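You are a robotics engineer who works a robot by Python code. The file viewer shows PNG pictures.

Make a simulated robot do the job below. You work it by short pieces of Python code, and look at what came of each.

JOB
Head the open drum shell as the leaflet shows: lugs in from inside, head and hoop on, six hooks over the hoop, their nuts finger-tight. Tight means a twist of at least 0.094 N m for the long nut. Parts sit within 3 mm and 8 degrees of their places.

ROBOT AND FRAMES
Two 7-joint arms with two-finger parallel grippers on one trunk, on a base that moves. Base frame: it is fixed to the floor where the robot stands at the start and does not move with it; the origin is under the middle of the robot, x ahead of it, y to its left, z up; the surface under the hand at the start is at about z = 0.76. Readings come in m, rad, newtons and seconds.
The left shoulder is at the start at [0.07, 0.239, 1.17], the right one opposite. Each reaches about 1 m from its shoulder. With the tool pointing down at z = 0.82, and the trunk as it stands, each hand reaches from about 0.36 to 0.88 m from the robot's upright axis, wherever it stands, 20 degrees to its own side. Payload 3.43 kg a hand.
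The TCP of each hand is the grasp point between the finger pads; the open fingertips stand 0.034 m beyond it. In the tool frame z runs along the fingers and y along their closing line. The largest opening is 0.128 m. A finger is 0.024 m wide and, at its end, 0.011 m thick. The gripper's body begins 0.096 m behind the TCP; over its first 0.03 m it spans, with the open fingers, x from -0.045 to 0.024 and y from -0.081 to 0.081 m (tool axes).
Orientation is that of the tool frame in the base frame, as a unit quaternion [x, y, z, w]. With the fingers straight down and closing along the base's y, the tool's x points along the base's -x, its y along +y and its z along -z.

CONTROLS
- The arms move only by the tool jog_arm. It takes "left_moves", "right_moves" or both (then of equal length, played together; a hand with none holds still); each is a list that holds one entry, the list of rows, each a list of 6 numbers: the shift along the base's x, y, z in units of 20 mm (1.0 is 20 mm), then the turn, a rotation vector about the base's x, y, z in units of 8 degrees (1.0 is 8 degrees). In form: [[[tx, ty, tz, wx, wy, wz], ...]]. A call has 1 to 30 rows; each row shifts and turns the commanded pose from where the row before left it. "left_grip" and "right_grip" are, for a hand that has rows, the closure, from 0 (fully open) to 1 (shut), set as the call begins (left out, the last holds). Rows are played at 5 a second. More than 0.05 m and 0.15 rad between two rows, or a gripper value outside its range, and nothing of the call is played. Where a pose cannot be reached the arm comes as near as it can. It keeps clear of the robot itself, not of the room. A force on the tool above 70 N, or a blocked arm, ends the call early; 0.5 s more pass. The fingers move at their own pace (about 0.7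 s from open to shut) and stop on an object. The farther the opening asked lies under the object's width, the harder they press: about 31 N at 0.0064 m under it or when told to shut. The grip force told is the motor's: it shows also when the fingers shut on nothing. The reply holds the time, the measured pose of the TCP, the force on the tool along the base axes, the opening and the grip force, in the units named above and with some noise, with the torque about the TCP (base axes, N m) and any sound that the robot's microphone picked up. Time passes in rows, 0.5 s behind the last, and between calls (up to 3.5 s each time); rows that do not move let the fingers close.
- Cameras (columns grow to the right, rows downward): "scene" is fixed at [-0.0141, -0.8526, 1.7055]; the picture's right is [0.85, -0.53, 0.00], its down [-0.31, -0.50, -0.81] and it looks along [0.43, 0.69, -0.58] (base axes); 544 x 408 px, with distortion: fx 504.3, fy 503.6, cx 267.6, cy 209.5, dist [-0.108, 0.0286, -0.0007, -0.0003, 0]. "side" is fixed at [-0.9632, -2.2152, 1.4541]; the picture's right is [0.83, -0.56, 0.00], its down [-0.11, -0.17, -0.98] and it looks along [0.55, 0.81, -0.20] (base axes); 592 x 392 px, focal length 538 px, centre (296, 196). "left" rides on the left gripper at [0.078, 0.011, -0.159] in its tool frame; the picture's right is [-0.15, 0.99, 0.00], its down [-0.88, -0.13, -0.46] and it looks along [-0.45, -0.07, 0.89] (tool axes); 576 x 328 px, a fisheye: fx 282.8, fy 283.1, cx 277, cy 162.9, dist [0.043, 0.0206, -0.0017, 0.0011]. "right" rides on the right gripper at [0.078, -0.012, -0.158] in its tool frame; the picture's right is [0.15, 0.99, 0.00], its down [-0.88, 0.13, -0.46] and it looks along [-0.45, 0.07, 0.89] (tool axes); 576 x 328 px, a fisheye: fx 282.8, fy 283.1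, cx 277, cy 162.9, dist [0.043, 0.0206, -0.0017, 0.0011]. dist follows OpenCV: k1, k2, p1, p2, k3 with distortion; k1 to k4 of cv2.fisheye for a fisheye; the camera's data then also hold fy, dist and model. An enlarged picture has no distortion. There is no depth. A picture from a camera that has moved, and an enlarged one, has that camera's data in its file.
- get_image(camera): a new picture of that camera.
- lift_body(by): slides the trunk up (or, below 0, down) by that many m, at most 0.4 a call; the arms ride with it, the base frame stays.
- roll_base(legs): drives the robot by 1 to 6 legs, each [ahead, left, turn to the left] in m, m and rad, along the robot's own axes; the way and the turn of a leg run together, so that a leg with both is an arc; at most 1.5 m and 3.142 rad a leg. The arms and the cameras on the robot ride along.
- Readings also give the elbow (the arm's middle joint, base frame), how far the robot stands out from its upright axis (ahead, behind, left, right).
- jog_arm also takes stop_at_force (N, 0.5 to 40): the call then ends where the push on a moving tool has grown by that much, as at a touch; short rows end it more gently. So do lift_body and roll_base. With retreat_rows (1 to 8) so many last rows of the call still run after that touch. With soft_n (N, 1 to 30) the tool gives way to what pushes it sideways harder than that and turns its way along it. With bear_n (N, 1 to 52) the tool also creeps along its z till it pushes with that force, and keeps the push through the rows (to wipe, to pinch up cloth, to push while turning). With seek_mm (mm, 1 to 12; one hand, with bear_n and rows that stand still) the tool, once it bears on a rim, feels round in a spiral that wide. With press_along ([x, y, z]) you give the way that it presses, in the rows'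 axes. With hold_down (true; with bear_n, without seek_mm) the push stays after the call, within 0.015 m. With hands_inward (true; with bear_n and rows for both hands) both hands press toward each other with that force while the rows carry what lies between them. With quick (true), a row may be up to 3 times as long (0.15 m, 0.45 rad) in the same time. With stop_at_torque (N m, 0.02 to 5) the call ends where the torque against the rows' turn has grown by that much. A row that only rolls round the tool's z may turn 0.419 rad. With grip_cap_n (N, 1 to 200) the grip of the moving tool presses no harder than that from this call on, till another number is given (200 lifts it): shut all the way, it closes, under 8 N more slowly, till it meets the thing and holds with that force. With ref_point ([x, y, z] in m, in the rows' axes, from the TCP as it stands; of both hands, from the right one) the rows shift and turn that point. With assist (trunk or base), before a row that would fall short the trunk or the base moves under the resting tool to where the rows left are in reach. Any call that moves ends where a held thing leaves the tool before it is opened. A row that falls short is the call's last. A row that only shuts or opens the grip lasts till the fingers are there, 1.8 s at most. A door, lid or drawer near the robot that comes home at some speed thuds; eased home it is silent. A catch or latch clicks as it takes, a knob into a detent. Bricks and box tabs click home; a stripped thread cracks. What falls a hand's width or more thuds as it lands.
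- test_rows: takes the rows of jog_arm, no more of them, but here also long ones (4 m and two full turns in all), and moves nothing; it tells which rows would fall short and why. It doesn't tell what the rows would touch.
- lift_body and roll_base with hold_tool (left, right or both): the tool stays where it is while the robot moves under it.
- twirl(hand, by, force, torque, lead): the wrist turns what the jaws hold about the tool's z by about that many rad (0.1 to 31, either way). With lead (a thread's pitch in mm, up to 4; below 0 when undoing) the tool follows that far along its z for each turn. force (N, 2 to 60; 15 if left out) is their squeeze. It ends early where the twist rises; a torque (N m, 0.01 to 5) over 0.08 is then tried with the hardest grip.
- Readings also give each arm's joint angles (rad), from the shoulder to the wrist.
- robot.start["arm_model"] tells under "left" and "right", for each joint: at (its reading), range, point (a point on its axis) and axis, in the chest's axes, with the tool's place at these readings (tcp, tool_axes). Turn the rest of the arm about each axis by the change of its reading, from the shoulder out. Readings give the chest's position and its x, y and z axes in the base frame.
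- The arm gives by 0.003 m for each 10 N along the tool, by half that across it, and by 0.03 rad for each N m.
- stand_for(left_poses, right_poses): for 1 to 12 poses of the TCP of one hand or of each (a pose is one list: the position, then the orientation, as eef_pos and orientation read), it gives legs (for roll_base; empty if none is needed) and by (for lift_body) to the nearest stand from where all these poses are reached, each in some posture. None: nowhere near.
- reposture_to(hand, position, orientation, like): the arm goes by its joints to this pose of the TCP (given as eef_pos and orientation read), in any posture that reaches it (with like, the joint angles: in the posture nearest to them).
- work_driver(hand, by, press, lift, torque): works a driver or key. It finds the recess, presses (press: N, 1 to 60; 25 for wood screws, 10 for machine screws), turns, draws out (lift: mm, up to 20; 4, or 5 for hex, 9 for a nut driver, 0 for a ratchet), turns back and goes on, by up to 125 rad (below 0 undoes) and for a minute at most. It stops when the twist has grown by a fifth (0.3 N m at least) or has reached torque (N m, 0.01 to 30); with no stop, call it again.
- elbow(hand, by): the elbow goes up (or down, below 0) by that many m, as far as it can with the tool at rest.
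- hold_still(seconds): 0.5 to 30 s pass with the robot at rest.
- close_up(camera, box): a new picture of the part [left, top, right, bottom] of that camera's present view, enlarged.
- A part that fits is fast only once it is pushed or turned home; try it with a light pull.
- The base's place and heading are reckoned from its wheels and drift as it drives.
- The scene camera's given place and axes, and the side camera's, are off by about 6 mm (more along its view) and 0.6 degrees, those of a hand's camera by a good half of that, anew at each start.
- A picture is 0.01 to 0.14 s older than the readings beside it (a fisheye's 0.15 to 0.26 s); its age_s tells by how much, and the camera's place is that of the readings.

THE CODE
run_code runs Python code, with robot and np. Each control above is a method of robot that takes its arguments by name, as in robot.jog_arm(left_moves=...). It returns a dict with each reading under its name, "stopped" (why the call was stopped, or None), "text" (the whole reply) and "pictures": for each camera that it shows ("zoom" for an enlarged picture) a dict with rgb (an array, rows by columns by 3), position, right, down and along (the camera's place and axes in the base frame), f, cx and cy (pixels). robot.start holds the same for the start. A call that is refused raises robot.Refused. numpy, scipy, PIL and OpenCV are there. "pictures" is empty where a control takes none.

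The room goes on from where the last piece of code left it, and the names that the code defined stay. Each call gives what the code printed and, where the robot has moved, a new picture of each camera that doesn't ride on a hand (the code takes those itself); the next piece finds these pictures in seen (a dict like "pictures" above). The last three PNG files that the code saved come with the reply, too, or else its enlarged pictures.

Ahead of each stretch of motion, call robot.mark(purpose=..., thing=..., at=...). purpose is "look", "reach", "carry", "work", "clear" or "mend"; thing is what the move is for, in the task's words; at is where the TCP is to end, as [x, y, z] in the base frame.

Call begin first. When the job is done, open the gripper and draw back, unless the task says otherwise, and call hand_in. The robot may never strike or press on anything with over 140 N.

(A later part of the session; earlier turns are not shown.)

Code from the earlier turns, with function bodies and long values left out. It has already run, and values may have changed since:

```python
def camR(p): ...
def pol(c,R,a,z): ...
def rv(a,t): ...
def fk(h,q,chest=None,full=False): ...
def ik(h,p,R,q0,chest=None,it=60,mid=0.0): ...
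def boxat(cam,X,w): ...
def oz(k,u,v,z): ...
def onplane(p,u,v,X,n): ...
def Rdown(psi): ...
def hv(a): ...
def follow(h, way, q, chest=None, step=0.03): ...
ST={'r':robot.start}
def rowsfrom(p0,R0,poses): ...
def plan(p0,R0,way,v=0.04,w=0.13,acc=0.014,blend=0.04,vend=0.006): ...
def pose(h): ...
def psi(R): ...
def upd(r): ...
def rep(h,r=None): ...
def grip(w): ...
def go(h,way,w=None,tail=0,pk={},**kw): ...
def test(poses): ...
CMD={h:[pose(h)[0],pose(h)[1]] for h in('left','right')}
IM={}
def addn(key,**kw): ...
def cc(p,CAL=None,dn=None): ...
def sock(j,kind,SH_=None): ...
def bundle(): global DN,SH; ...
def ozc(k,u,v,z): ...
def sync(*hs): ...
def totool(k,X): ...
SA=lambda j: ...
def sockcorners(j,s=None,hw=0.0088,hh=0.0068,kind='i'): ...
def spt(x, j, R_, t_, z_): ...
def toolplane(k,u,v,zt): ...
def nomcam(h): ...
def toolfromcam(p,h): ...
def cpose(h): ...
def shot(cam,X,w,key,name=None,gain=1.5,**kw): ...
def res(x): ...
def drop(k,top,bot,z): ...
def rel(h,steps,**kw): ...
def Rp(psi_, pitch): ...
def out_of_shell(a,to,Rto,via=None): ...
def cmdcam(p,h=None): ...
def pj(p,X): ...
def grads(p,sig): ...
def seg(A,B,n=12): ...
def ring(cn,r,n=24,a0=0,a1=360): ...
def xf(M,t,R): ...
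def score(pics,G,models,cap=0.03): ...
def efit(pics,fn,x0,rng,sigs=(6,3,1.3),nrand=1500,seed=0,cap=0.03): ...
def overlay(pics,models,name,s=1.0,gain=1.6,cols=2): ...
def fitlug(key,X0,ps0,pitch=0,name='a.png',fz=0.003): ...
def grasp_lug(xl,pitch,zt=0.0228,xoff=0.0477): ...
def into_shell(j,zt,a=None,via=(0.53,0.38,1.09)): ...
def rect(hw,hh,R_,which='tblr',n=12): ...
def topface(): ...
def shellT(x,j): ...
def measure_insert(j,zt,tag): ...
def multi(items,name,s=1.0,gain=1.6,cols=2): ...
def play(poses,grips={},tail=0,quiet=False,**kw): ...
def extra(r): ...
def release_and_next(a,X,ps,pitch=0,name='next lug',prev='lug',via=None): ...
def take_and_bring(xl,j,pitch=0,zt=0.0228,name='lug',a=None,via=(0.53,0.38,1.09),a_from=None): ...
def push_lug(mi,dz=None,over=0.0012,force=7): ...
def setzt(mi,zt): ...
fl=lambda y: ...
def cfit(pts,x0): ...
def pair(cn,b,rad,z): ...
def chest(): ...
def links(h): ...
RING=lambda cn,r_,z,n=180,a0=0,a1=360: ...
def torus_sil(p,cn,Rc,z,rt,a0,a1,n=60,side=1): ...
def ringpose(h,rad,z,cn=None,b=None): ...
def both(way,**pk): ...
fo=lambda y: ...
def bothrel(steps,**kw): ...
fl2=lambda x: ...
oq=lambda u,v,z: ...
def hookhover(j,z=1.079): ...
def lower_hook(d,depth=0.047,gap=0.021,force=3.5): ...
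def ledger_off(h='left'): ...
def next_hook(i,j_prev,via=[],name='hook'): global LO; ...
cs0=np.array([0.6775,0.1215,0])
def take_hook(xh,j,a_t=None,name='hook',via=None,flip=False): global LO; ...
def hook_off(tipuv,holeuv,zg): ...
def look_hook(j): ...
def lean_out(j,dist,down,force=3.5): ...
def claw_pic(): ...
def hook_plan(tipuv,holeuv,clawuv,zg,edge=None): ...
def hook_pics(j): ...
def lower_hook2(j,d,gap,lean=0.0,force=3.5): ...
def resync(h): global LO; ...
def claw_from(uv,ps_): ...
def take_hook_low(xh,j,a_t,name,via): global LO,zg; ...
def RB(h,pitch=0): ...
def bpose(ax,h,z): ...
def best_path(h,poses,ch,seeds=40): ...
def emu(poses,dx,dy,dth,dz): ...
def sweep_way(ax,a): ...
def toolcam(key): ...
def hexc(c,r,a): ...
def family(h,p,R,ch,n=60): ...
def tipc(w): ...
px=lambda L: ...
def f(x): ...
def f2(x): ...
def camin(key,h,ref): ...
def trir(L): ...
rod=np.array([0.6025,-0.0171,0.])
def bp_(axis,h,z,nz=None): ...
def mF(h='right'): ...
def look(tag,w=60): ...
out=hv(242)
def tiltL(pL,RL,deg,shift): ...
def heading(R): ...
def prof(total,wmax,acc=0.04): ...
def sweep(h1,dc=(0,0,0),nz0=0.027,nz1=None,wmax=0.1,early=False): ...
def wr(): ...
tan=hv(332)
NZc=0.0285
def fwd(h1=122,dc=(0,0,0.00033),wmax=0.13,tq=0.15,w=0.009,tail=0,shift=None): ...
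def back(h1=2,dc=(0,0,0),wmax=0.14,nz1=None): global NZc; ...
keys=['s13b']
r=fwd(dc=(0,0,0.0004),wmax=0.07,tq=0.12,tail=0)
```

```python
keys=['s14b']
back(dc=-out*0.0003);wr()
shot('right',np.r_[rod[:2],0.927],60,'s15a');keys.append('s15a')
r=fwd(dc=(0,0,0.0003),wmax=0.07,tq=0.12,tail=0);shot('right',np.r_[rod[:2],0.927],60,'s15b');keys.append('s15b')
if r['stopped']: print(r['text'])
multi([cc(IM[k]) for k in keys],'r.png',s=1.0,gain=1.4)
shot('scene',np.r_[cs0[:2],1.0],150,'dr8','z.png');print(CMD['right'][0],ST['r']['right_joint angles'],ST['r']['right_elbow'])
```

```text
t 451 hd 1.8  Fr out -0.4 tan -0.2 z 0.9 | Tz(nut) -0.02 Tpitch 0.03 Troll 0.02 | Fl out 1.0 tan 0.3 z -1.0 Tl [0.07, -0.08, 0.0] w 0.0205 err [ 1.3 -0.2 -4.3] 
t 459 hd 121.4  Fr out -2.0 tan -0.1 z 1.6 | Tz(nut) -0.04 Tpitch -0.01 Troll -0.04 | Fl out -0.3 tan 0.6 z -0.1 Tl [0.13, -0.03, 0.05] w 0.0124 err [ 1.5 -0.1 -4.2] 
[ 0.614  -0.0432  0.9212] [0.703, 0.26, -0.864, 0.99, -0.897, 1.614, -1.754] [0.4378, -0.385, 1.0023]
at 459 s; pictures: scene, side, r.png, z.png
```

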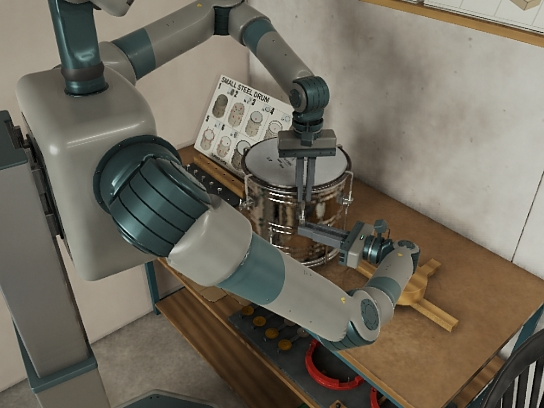

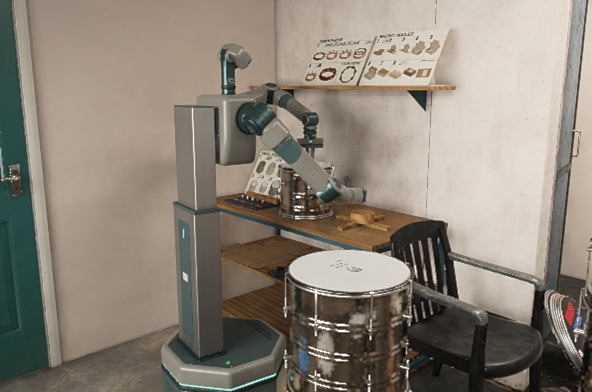

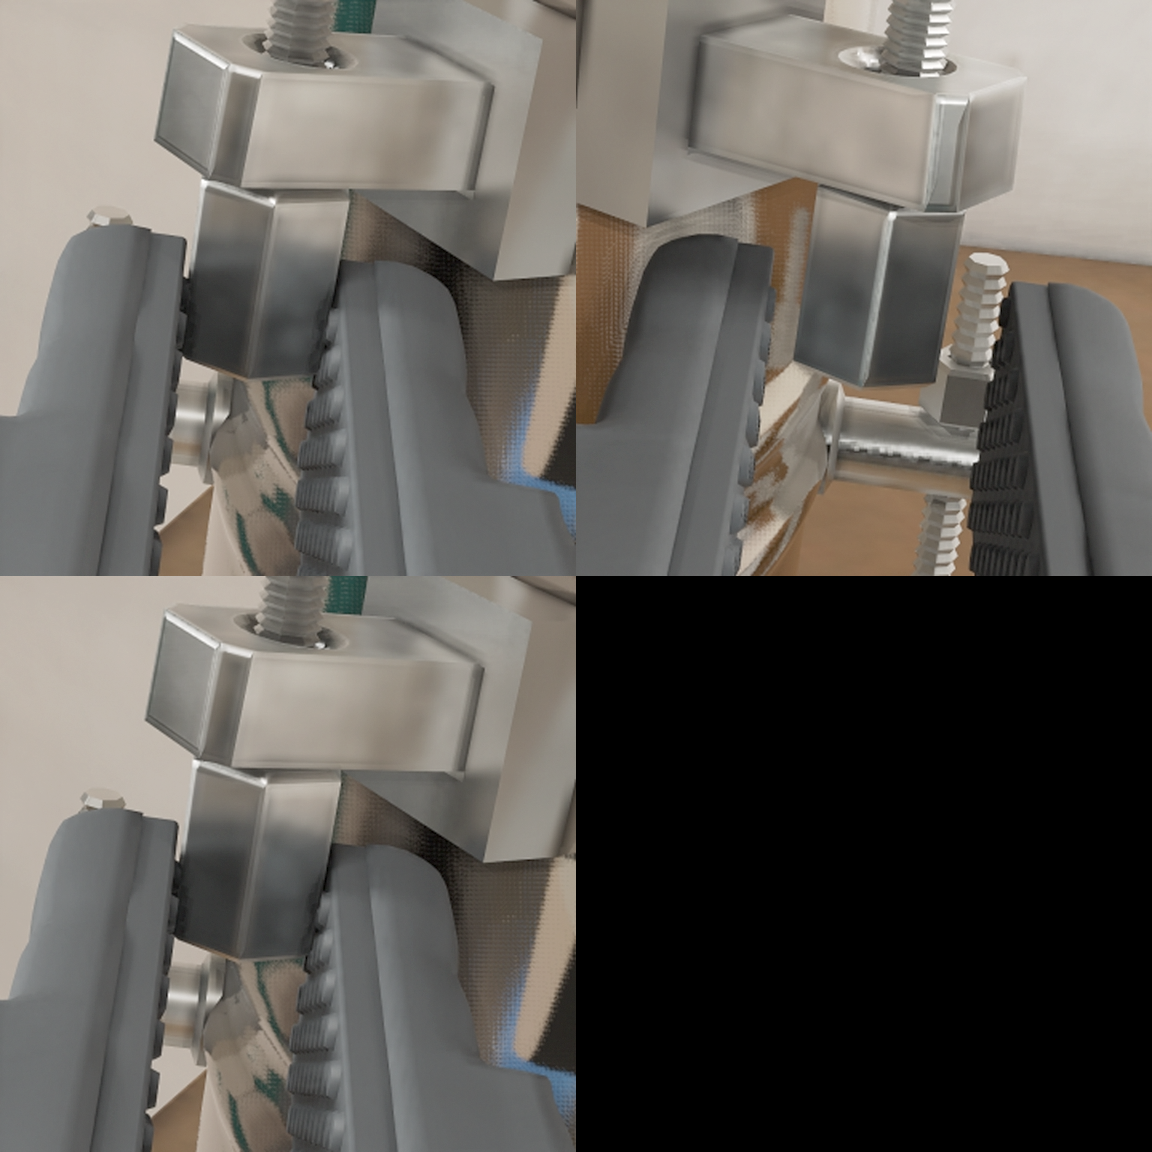

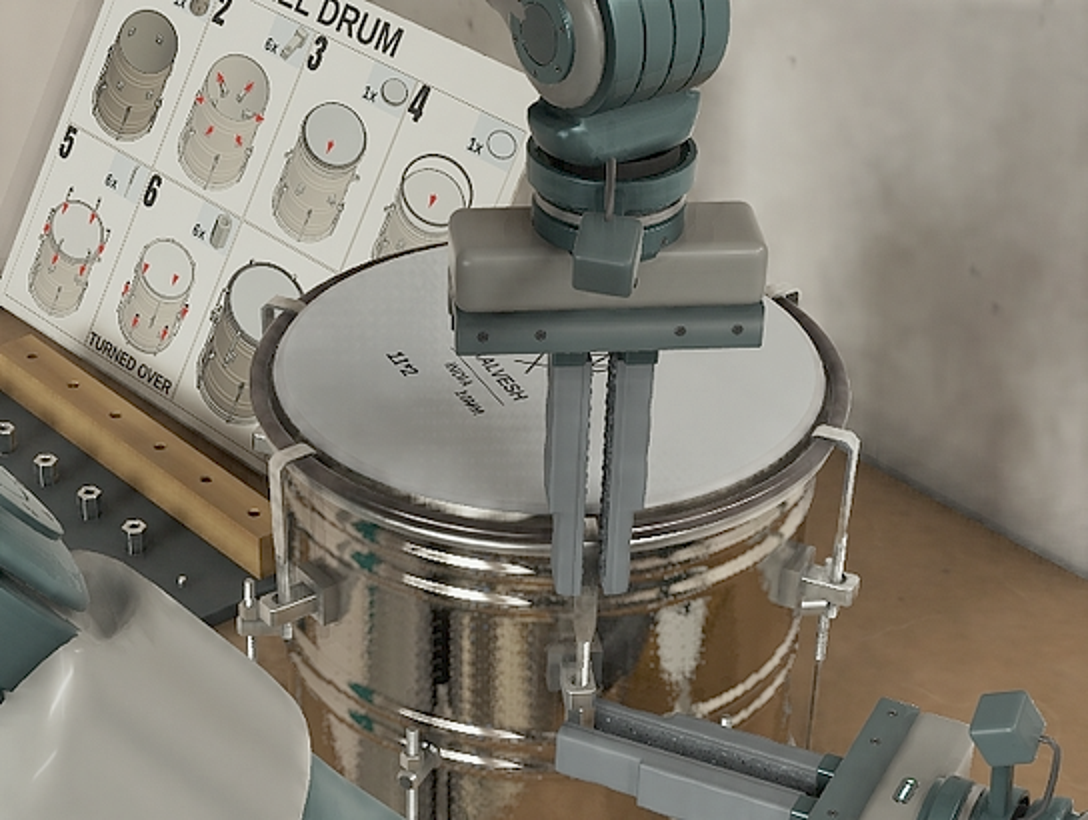

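```python
import cv2
def shift(k0,k1,box):
    a=cv2.cvtColor(np.asarray(IM[k0]['rgb']),cv2.COLOR_RGB2GRAY).astype(np.float32);b=cv2.cvtColor(np.asarray(IM[k1]['rgb']),cv2.COLOR_RGB2GRAY).astype(np.float32)
    x0,y0,x1,y1=[int(v/2) for v in box];a=cv2.GaussianBlur(a,(0,0),1)[y0:y1,x0:x1];b=cv2.GaussianBlur(b,(0,0),1)[y0:y1,x0:x1]
    W=np.eye(2,3,dtype=np.float32)
    try: _,W=cv2.findTransformECC(a,b,W,cv2.MOTION_TRANSLATION,(3,100,1e-5),None,1)
    except Exception: return np.array([np.nan,np.nan])
    return W[:,2]
B={'print':(380,340,530,425),'hook122':(255,290,310,335),'hook2':(770,280,810,312),'hook182':(262,436,325,500),'hook302':(805,418,868,480),'hoopfront':(640,500,760,560),'hoopfar':(330,232,440,280),'lug182':(255,580,335,640),'leftgrip':(450,200,770,350),'leaf':(60,20,400,200)}
for k in('dr4','dr6','dr7','dr8'):
    print(k,{n:tuple((shift('dr',k,b)*0.7).round(2)) for n,b in B.items()})
print(IM['dr']['f'])
```

```text
dr4 {'print': (np.float32(0.01), np.float32(0.08)), 'hook122': (np.float32(-0.02), np.float32(0.02)), 'hook2': (np.float32(0.01), np.float32(0.05)), 'hook182': (np.float32(-0.04), np.float32(0.02)), 'hook302': (np.float32(-0.0), np.float32(0.04)), 'hoopfront': (np.float32(-0.08), np.float32(0.06)), 'hoopfar': (np.float32(-0.0), np.float32(0.01)), 'lug182': (np.float32(0.15), np.float32(0.04)), 'leftgrip': (np.float32(0.17), np.float32(0.28)), 'leaf': (np.float32(0.0), np.float32(0.0))}
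dr6 {'print': (np.float32(0.03), np.float32(0.11)), 'hook122': (np.float32(-0.03), np.float32(0.07)), 'hook2': (np.float32(0.01), np.float32(0.11)), 'hook182': (np.float32(-0.06), np.float32(0.05)), 'hook302': (np.float32(-0.0), np.float32(0.07)), 'hoopfront': (np.float32(0.01), np.float32(0.05)), 'hoopfar': (np.float32(0.01), np.float32(0.03)), 'lug182': (np.float32(0.18), np.float32(0.1)), 'leftgrip': (np.float32(0.08), np.float32(0.22)), 'leaf': (np.float32(0.0), np.float32(-0.0))}
dr7 {'print': (np.float32(0.09), np.float32(0.28)), 'hook122': (np.float32(-0.03), np.float32(0.07)), 'hook2': (np.float32(0.08), np.float32(0.2)), 'hook182': (np.float32(-0.07), np.float32(0.09)), 'hook302': (np.float32(-0.02), np.float32(0.11)), 'hoopfront': (np.float32(0.01), np.float32(0.1)), 'hoopfar': (np.float32(-0.0), np.float32(0.06)), 'lug182': (np.float32(0.2), np.float32(0.12)), 'leftgrip': (np.float32(0.24), np.float32(0.68)), 'leaf': (np.float32(-0.0), np.float32(-0.0))}
dr8 {'print': (np.float32(0.11), np.float32(0.38)), 'hook122': (np.float32(-0.01), np.float32(0.11)), 'hook2': (np.float32(0.07), np.float32(0.21)), 'hook182': (np.float32(-0.06), np.float32(0.14)), 'hook302': (np.float32(0.02), np.float32(0.15)), 'hoopfront': (np.float32(-0.03), np.float32(0.13)), 'hoopfar': (np.float32(0.01), np.float32(0.07)), 'lug182': (np.float32(0.21), np.float32(0.17)), 'leftgrip': (np.float32(0.18), np.float32(0.78)), 'leaf': (np.float32(-0.0), np.float32(0.0))}
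1362.9
at 459 s; pictures: none, as the robot has not moved
```

```python
def drchk(k):
    shot('scene',np.r_[cs0[:2],1.0],150,k,'z.png')
    print({n:[round(float(v),2) for v in shift('dr',k,b)*0.95] for n,b in B.items()})
keys=['s15b']
back(dc=-out*0.0004);wr()
shot('right',np.r_[rod[:2],0.927],60,'s16a');keys.append('s16a')
r=fwd(dc=(0,0,0.0003),wmax=0.07,tq=0.12,tail=0);shot('right',np.r_[rod[:2],0.927],60,'s16b');keys.append('s16b')
if r['stopped']: print(r['text'])
multi([cc(IM[k]) for k in keys],'r.png',s=1.0,gain=1.4)
drchk('dr9')
```

```text
t 464 hd 1.7  Fr out -0.9 tan -0.2 z 0.5 | Tz(nut) -0.03 Tpitch 0.01 Troll -0.02 | Fl out 1.4 tan 1.3 z -1.5 Tl [0.12, -0.06, -0.02] w 0.0206 err [ 1.7  0.4 -4.5] 
t 472 hd 119.1  Fr out -2.4 tan 0.4 z 0.9 | Tz(nut) -0.06 Tpitch -0.04 Troll 0.05 | Fl out 1.5 tan 0.6 z -2.0 Tl [0.03, -0.01, 0.02] w 0.0127 err [0. 0. 0.] stopped in row 30 (right hand): the torque grew by the amount asked; the commanded pose is now the measured one
clock: 471.5
left_eef_pos: [0.5987, -0.0249, 1.0435]
left_orientation: [-0.515, 0.857, -0.001, -0.006]
left_ft_force: [-0.2, -1.6, -2.0]
left_ft_torque: [0.03, -0.01, 0.02]
left_gripper_width: 0.0092
left_gripper_force: 31.1
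left_joint angles: [1.824, 0.33, -1.972, 1.95, 1.691, -1.183, 2.625]
left_elbow: [0.5549, 0.2892, 1.403]
right_eef_pos: [0.6155, -0.0441, 0.9172]
right_orientation: [-0.358, -0.609, -0.359, 0.61]
right_ft_force: [1.5, 1.9, 0.9]
right_ft_torque: [0.01, 0.06, -0.12]
right_gripper_width: 0.0127
right_gripper_force: 16.1
right_joint angles: [0.668, 0.272, -0.824, 1.042, -0.92, 1.576, -1.728]
right_elbow: [0.4297, -0.3884, 0.9972]
right joints allow a turn about the tool's z of: [5.411, -1.396]
trunk travel left (down, up): [-0.791, 0.149]
robot x, y, heading: [0.0815, -0.0568, 0.0]
stands out: [0.707, 0.299, 0.423, 0.419]
chest position: [0.0872, -0.0603, 1.3105]
chest axes: [[1.0, 0.0009, -0.0046], [-0.0009, 1.0, 0.0001], [0.0046, -0.0001, 1.0]]
stops so far: 1
stopped in row 30 (right hand): the torque grew by the amount asked; the commanded pose is now the measured one
{'print': [0.21, 0.54], 'hook122': [-0.03, 0.14], 'hook2': [0.04, 0.1], 'hook182': [-0.01, 0.3], 'hook302': [0.11, 0.29], 'hoopfront': [-0.23, 0.42], 'hoopfar': [0.02, 0.01], 'lug182': [0.4, 0.31], 'leftgrip': [0.32, 1.03], 'leaf': [-0.0, -0.0]}
at 471 s; pictures: scene, side, r.png, z.png
```

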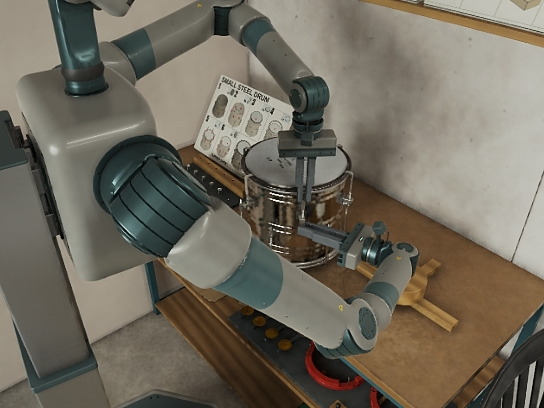

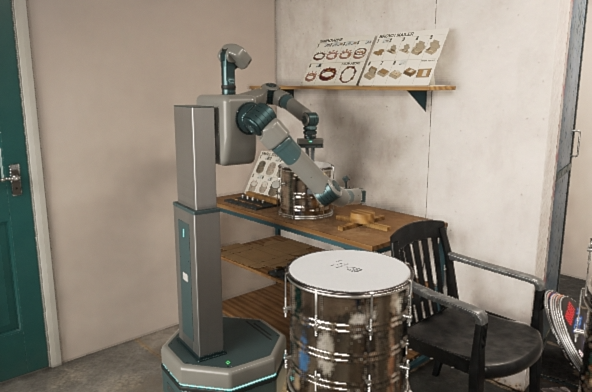

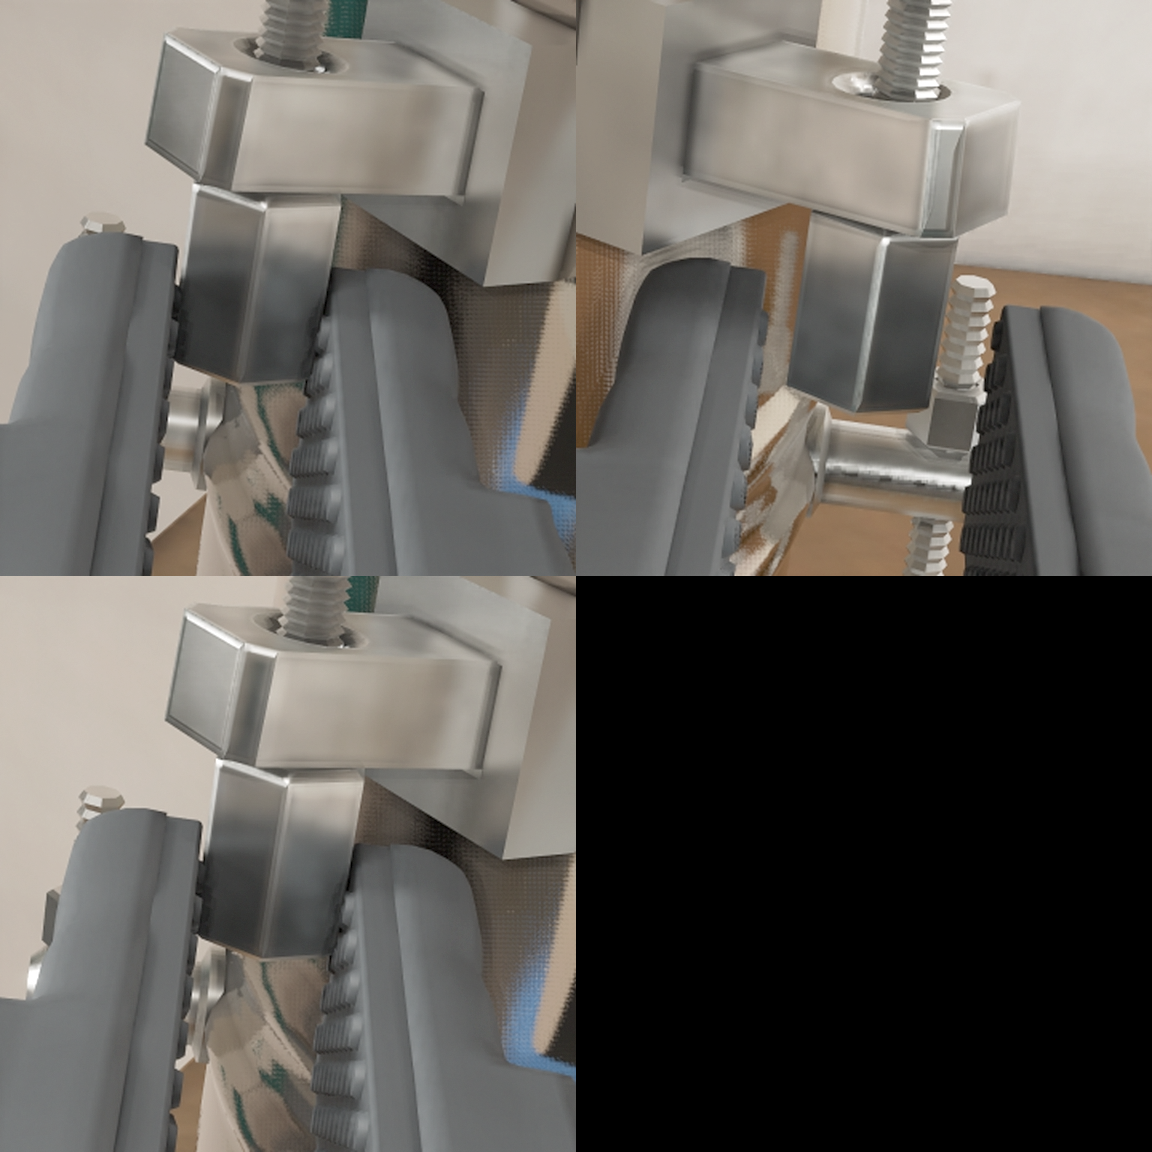

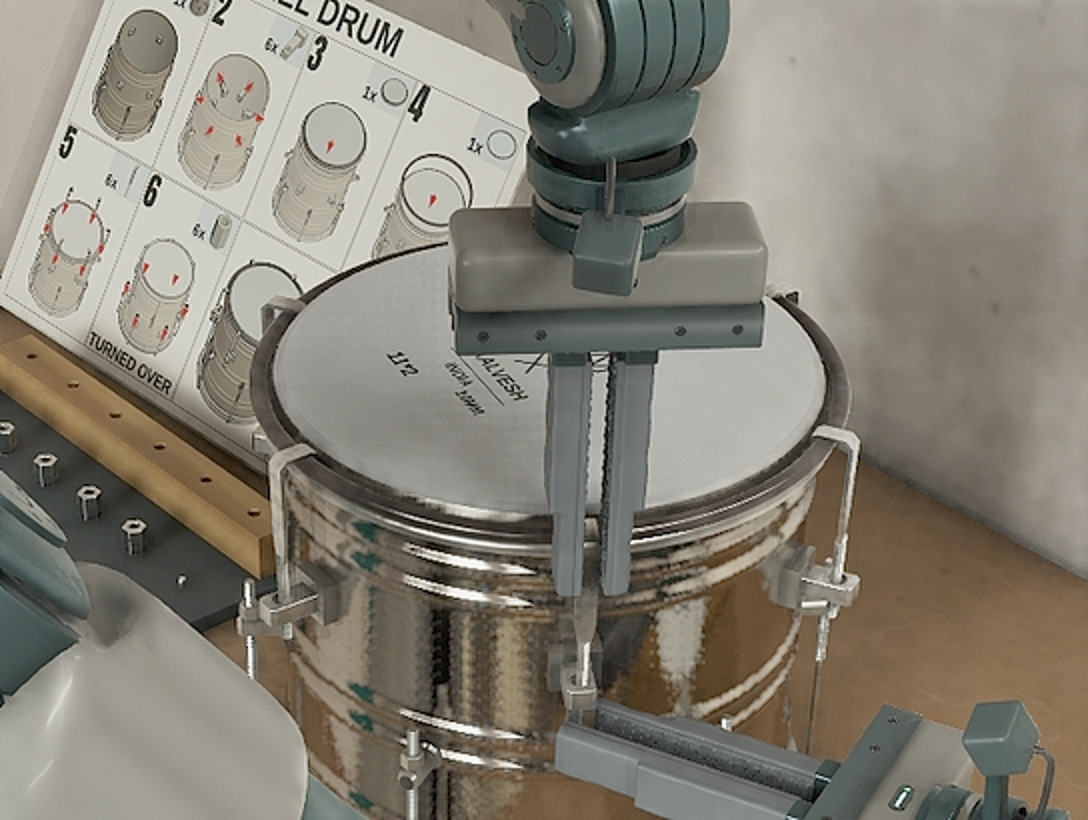

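```python
def twist(n=4,quiet=False):
    Ts=[];Tl=[];Fs=[];Fl=[]
    r=ST['r'];Ts.append(r['right_ft_torque']);Tl.append(r['left_ft_torque'])
    for i in range(n):
        r=upd(robot.hold_still(seconds=0.5));Ts.append(r['right_ft_torque']);Tl.append(r['left_ft_torque']);Fs.append(mF());Fl.append(mF('left'))
    T=np.mean(Ts,0);F=np.mean(Fs,0);R=pose('right')[1];Tn=T-np.cross(R[:,2]*NZc,F);Fl=np.mean(Fl,0)
    if not quiet: print('hd %.1f twist %.3f (raw %s) F out %.1f tan %.1f z %.1f | left Tz %.3f F out %.1f tan %.1f z %.1f w %.4f'%(heading(R),-Tn[2],np.array(Ts)[:,2],F@out,F@tan,F[2],np.mean(Tl,0)[2],Fl@out,Fl@tan,Fl[2],r['right_gripper_width']))
    return -Tn[2]
PR=sweep(heading(CMD['right'][1])+8,-out*0.001,nz0=NZc,wmax=0.035,early=True)
robot.mark(purpose='work',thing='long nut 1 (tighten)',at=[float(v) for v in PR[-1][0]])
play({'right':PR},quiet=True);wr()
twist()
shot('right',np.r_[rod[:2],0.927],60,'s17','r.png')
```

```text
t 473 hd 126.7  Fr out 2.2 tan 0.5 z 0.6 | Tz(nut) -0.06 Tpitch -0.02 Troll -0.06 | Fl out -0.1 tan -0.2 z -1.7 Tl [0.07, -0.11, 0.03] w 0.0127 err [ 0.1 -1.  -2.1] 
hd 126.8 twist 0.046 (raw [-0.01 -0.04  0.02 -0.01  0.02]) F out 1.9 tan 0.6 z 0.8 | left Tz 0.022 F out 0.5 tan -0.0 z -2.0 w 0.0127
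at 475 s; pictures: scene, side, r.png
```

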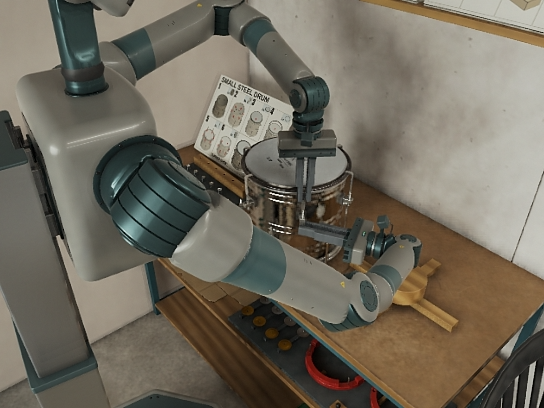

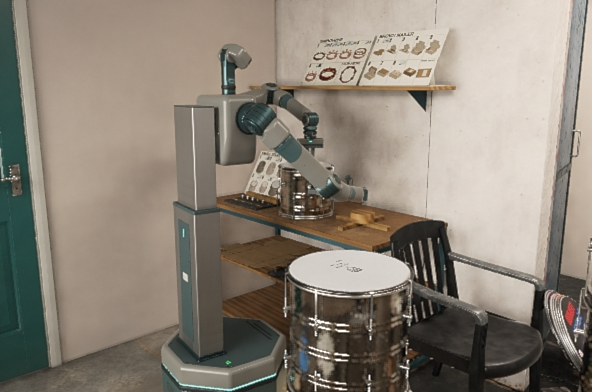

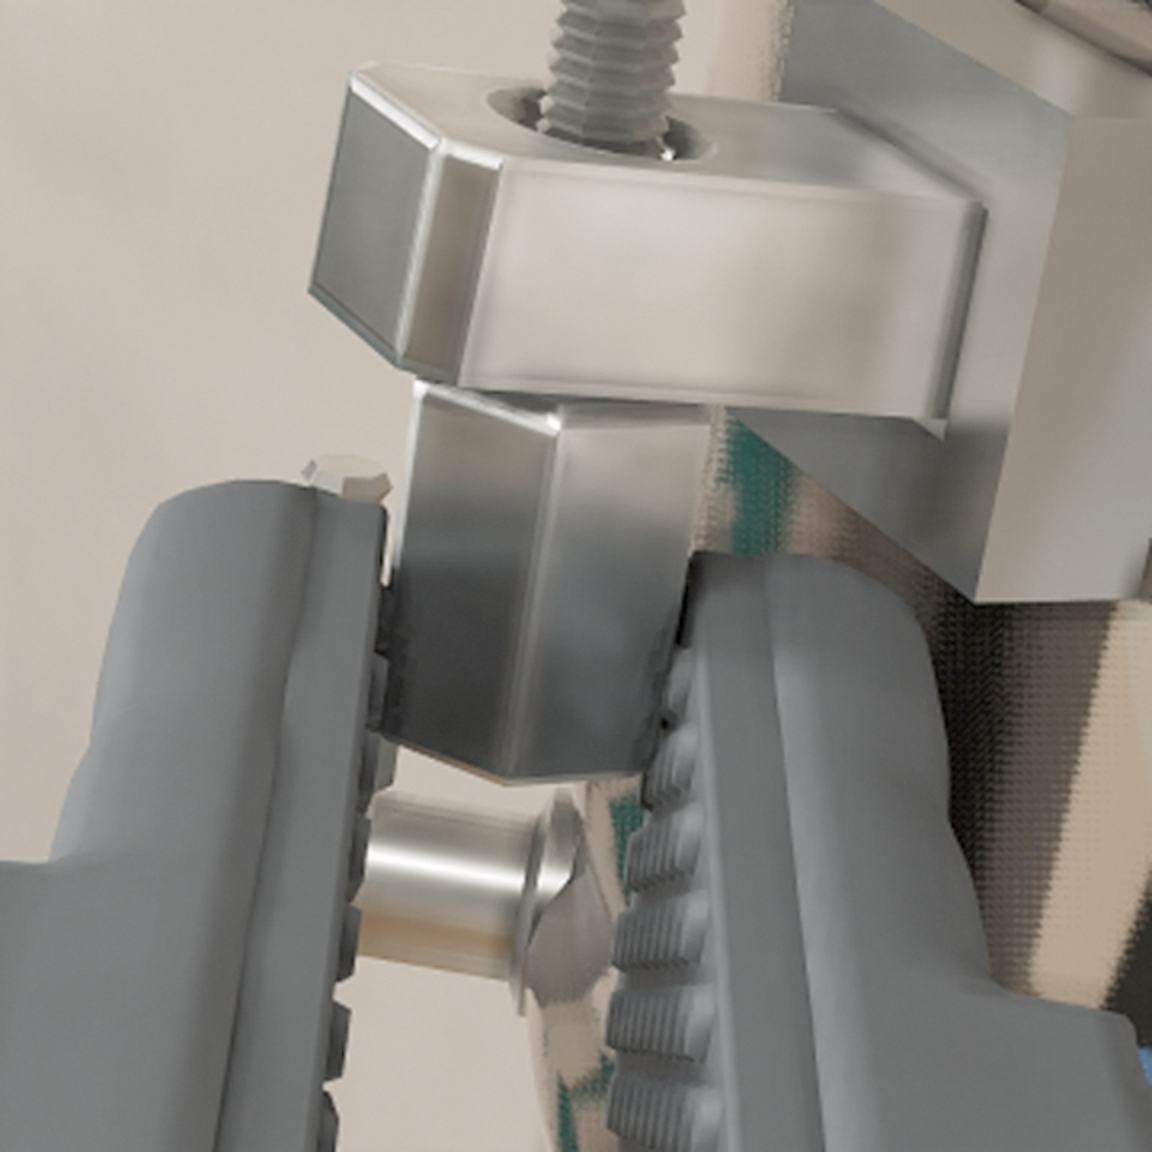

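```python
back(h1=7,dc=out*0.0007+[0,0,0.001]);wr()
shot('right',np.r_[rod[:2],0.927],60,'s18a')
r=fwd(dc=(0,0,0.0002),wmax=0.08,tq=0.2,tail=0,w=0.007);twist(3);shot('right',np.r_[rod[:2],0.927],60,'s18b')
multi([cc(IM[k]) for k in('s18a','s18b')],'r.png',s=1.0,gain=1.4)
drchk('dr10')
```

```text
t 480 hd 7.1  Fr out -0.3 tan 0.2 z 0.0 | Tz(nut) 0.02 Tpitch 0.01 Troll 0.00 | Fl out 2.5 tan 0.4 z -1.6 Tl [0.11, -0.08, 0.03] w 0.0197 err [ 0.3 -1.1  0.4] 
t 486 hd 108.3  Fr out -0.7 tan 0.2 z 1.0 | Tz(nut) -0.05 Tpitch -0.05 Troll -0.02 | Fl out 1.1 tan 2.6 z -0.6 Tl [-0.02, -0.07, 0.0] w 0.0128 err [0. 0. 0.] stopped in row 24 (right hand): the torque grew by the amount asked; the commanded pose is now the measured one
hd 108.3 twist 0.081 (raw [-0.07 -0.03 -0.06 -0.07]) F out 0.8 tan -0.4 z -0.1 | left Tz 0.050 F out 1.3 tan 2.4 z -0.9 w 0.0128
{'print': [0.52, 0.95], 'hook122': [0.03, 0.16], 'hook2': [0.09, 0.12], 'hook182': [0.08, 0.43], 'hook302': [0.21, 0.33], 'hoopfront': [-0.37, 0.6], 'hoopfar': [0.02, -0.01], 'lug182': [0.46, 0.54], 'leftgrip': [0.88, 1.64], 'leaf': [-0.0, -0.01]}
at 487 s; pictures: scene, side, r.png, z.png
```

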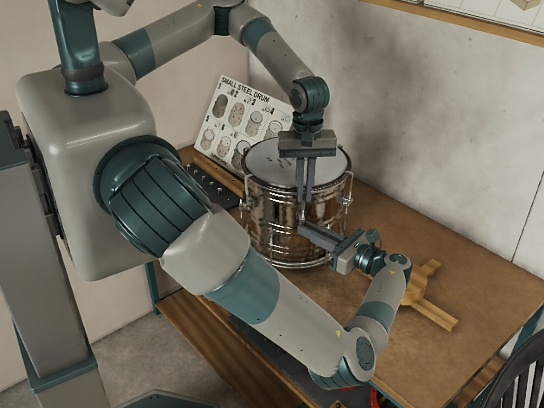

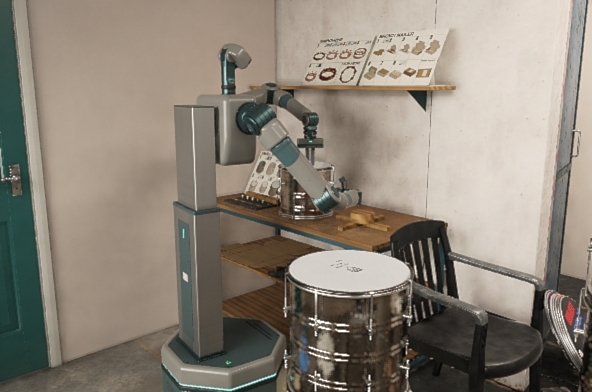

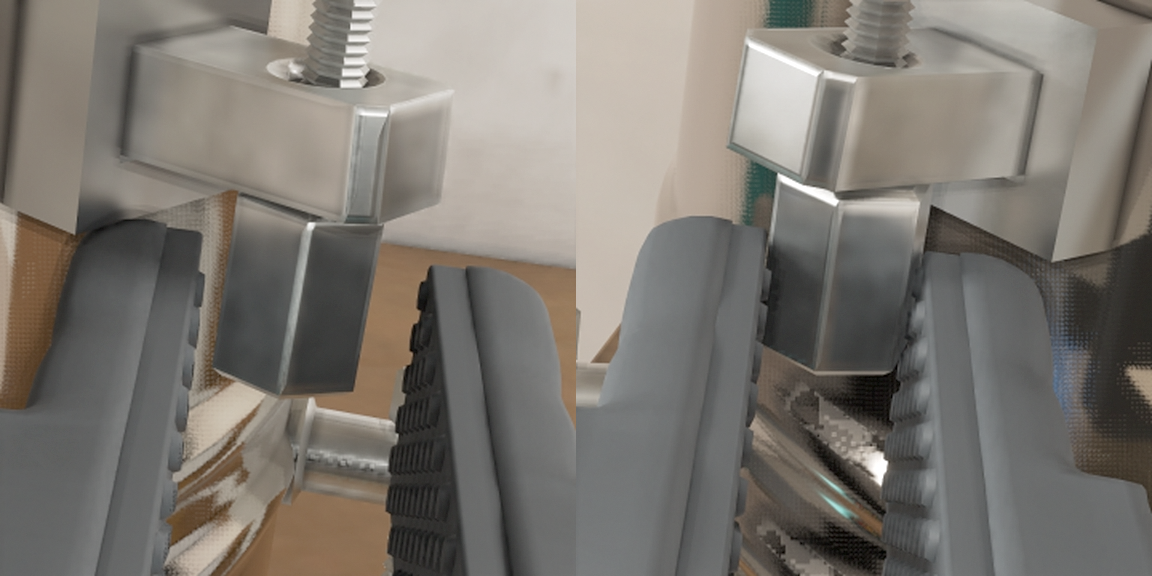

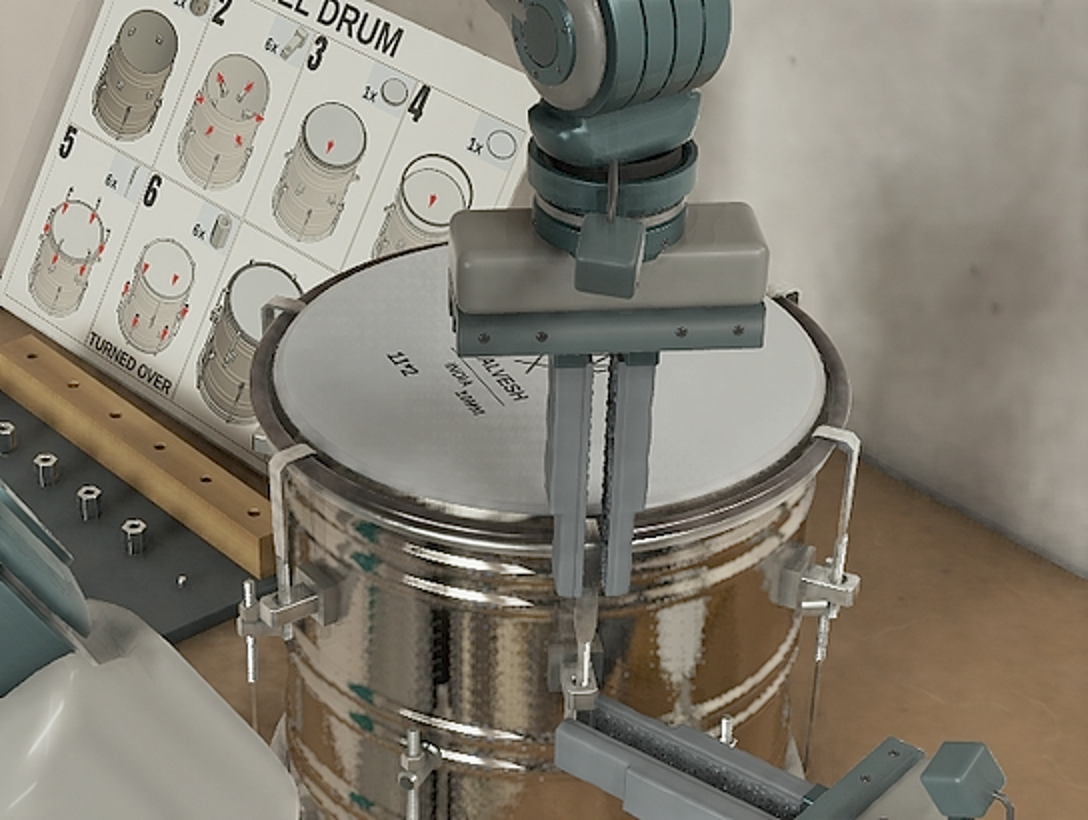

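```python
def nudge(deg,dc=(0,0,0),g=None):
    PR=sweep(heading(CMD['right'][1])+deg,dc,nz0=NZc,wmax=0.03)
    play({'right':PR},{} if g is None else {'right':g},quiet=True)
nudge(5,g=1.0);twist(3);print([k for k in ST['r'] if 'sound' in k or 'heard' in k])
shot('right',np.r_[rod[:2],0.927],60,'s19','r.png')
```

```text
hd 112.8 twist 0.173 (raw [-0.24 -0.24 -0.23 -0.25]) F out -1.4 tan 2.0 z 0.5 | left Tz 0.128 F out 1.8 tan 2.1 z -0.8 w 0.0132
[]
at 490 s; pictures: scene, side, r.png
```

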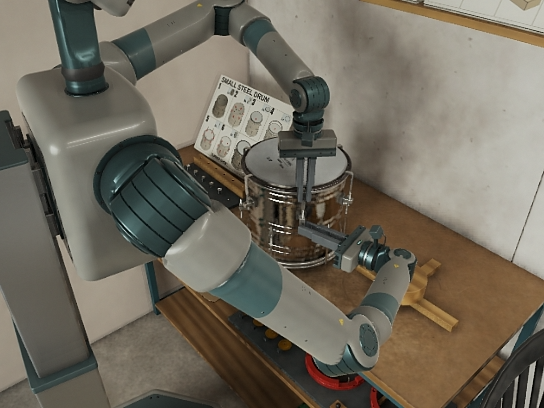

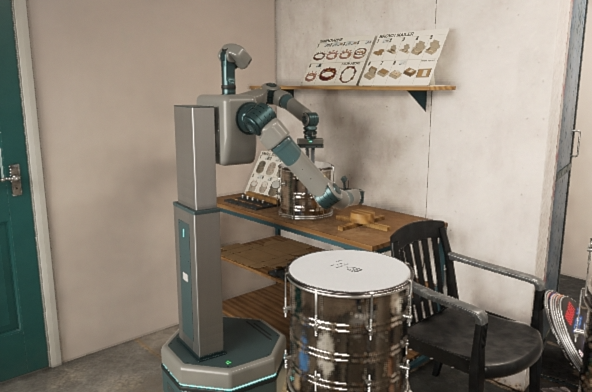

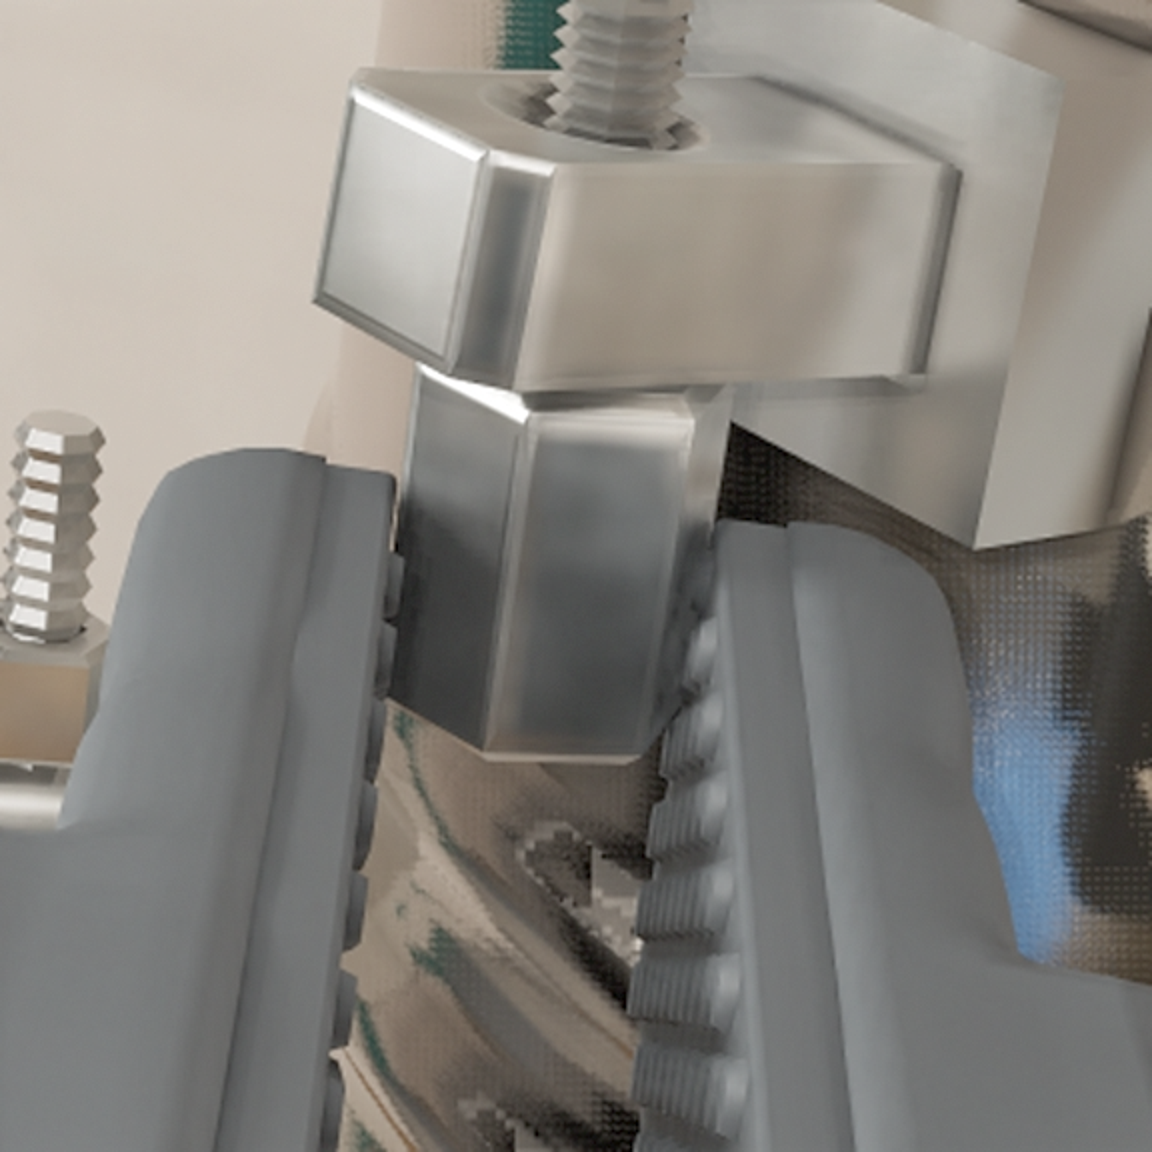

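```python
print(CMD['left'][0],pose('left')[0],CMD['right'][0],heading(CMD['right'][1]))
c3=np.r_[cs0[:2],0]
pL,RL=CMD['left'];offL=np.array([0.0,-0.003,0.0005])
G=c3+hv(61.7)*0.165-offL
wl=[(np.r_[pL[:2],1.092],Rdown(62),0.02),(np.r_[G[:2],1.088],Rdown(62),0.02),(np.r_[G[:2],1.072],Rdown(62))]
pl=plan(pL,RL,wl)
PR=sweep(96,-out*0.0008+tan*0.001,nz0=NZc,nz1=0.027,wmax=0.08)
def turn(start,c,deg,wmax=0.05):
    return [(c+rv([0,0,1],np.radians(deg*f_))@(start[0]-c),rv([0,0,1],np.radians(deg*f_))@start[1]) for f_ in prof(np.radians(deg),wmax,acc=0.012)]
Lg=(np.r_[G[:2],0.9725],Rdown(62))
tl=turn(Lg,c3,-63,0.2)[1::2];tr=turn(PR[-1],c3,-63,0.2)[1::2]
test({'left':[pl[2],pl[len(pl)//2],pl[-1],Lg]+tl+[(tl[-1][0]+[0,0,0.11],tl[-1][1])],'right':[PR[-1]]*4+tr+[tr[-1]]})
q=np.array(ST['r']['left_joint angles'])
for P in [pl[len(pl)//2],pl[-1],Lg,tl[-1],(tl[-1][0]+[0,0,0.11],tl[-1][1])]:
    q,e=ik('left',*P,q,chest());print(q.round(2),fk('left',q,chest(),True)[2][[3,5]].round(3).tolist())
```

```text
[ 0.598  -0.0219  1.0428] [ 0.5989 -0.0264  1.043 ] [ 0.6137 -0.0476  0.9187] 113.30290088951493
test: every row is in reach
[ 1.89  0.64 -2.    1.79  1.78 -1.29  2.15] [[0.501, 0.408, 1.414], [0.684, 0.137, 1.326]]
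[ 1.83  0.75 -2.02  1.49  1.79 -1.32  1.75] [[0.479, 0.447, 1.385], [0.756, 0.27, 1.308]]
[ 1.68  0.72 -2.06  1.45  1.72 -1.17  1.76] [[0.492, 0.439, 1.336], [0.756, 0.27, 1.209]]
[ 1.58  0.34 -1.94  1.01  1.78 -1.27  0.65] [[0.567, 0.291, 1.303], [0.845, 0.123, 1.209]]
[ 1.73  0.36 -1.9   1.06  1.84 -1.4   0.66] [[0.561, 0.3, 1.366], [0.845, 0.123, 1.319]]
at 490 s; pictures: scene, side
```

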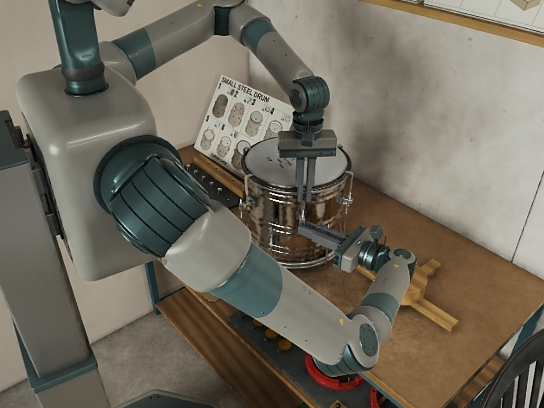

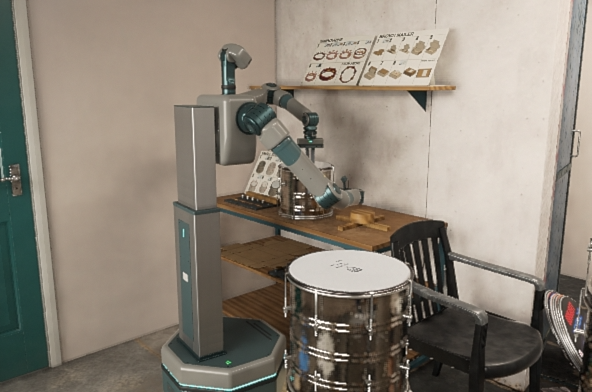

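```python
wl=[(np.r_[(pL+out*0.003)[:2],1.10],Rdown(62),0.02),(np.r_[G[:2],1.092],Rdown(62),0.02),(np.r_[G[:2],1.072],Rdown(62))]
pl=plan(pL,RL,wl)
robot.mark(purpose='reach',thing='drum (opposite lug and tight nut, to turn it)',at=[float(G[0]),float(G[1]),0.9725])
play({'left':[(pL,RL)],'right':[tuple(CMD['right'])]},{'left':grip(0.032),'right':grip(0.021)},quiet=True)
play({'left':pl,'right':PR});NZc=0.027
shot('left',np.r_[G[:2],1.02],110,'t1l','l.png');shot('right',np.r_[rod[:2],0.927],60,'t1r','r.png')
drchk('dr11')
```

```text
l t 493.4 p [0.7558 0.2666 1.0723] psi 62.2 F [-0.3, -0.7, -0.5] T [0.01, -0.01, 0.02] w 0.0322 0.1 err [ 0.1 -3.2  0.3] [0.2 0.4 0.2] rows 13
r t 493.4 p [ 0.6069 -0.0459  0.9197] psi -145.9 F [0.1, -0.1, 0.6] T [0.01, -0.01, 0.0] w 0.0209 0.1 err [0.4 2.2 1. ] [-0.2  0.3  0.2] rows 13
  >> stops so far: 1
{'print': [0.02, 0.24], 'hook122': [-0.06, 0.3], 'hook2': [0.16, 0.38], 'hook182': [0.01, 0.57], 'hook302': [0.19, 0.38], 'hoopfront': [-0.78, 0.8], 'hoopfar': [0.02, 0.2], 'lug182': [0.48, 0.59], 'leftgrip': [1.56, 3.18], 'leaf': [-0.01, -0.01]}
at 493 s; pictures: scene, side, l.png, r.png, z.png
```

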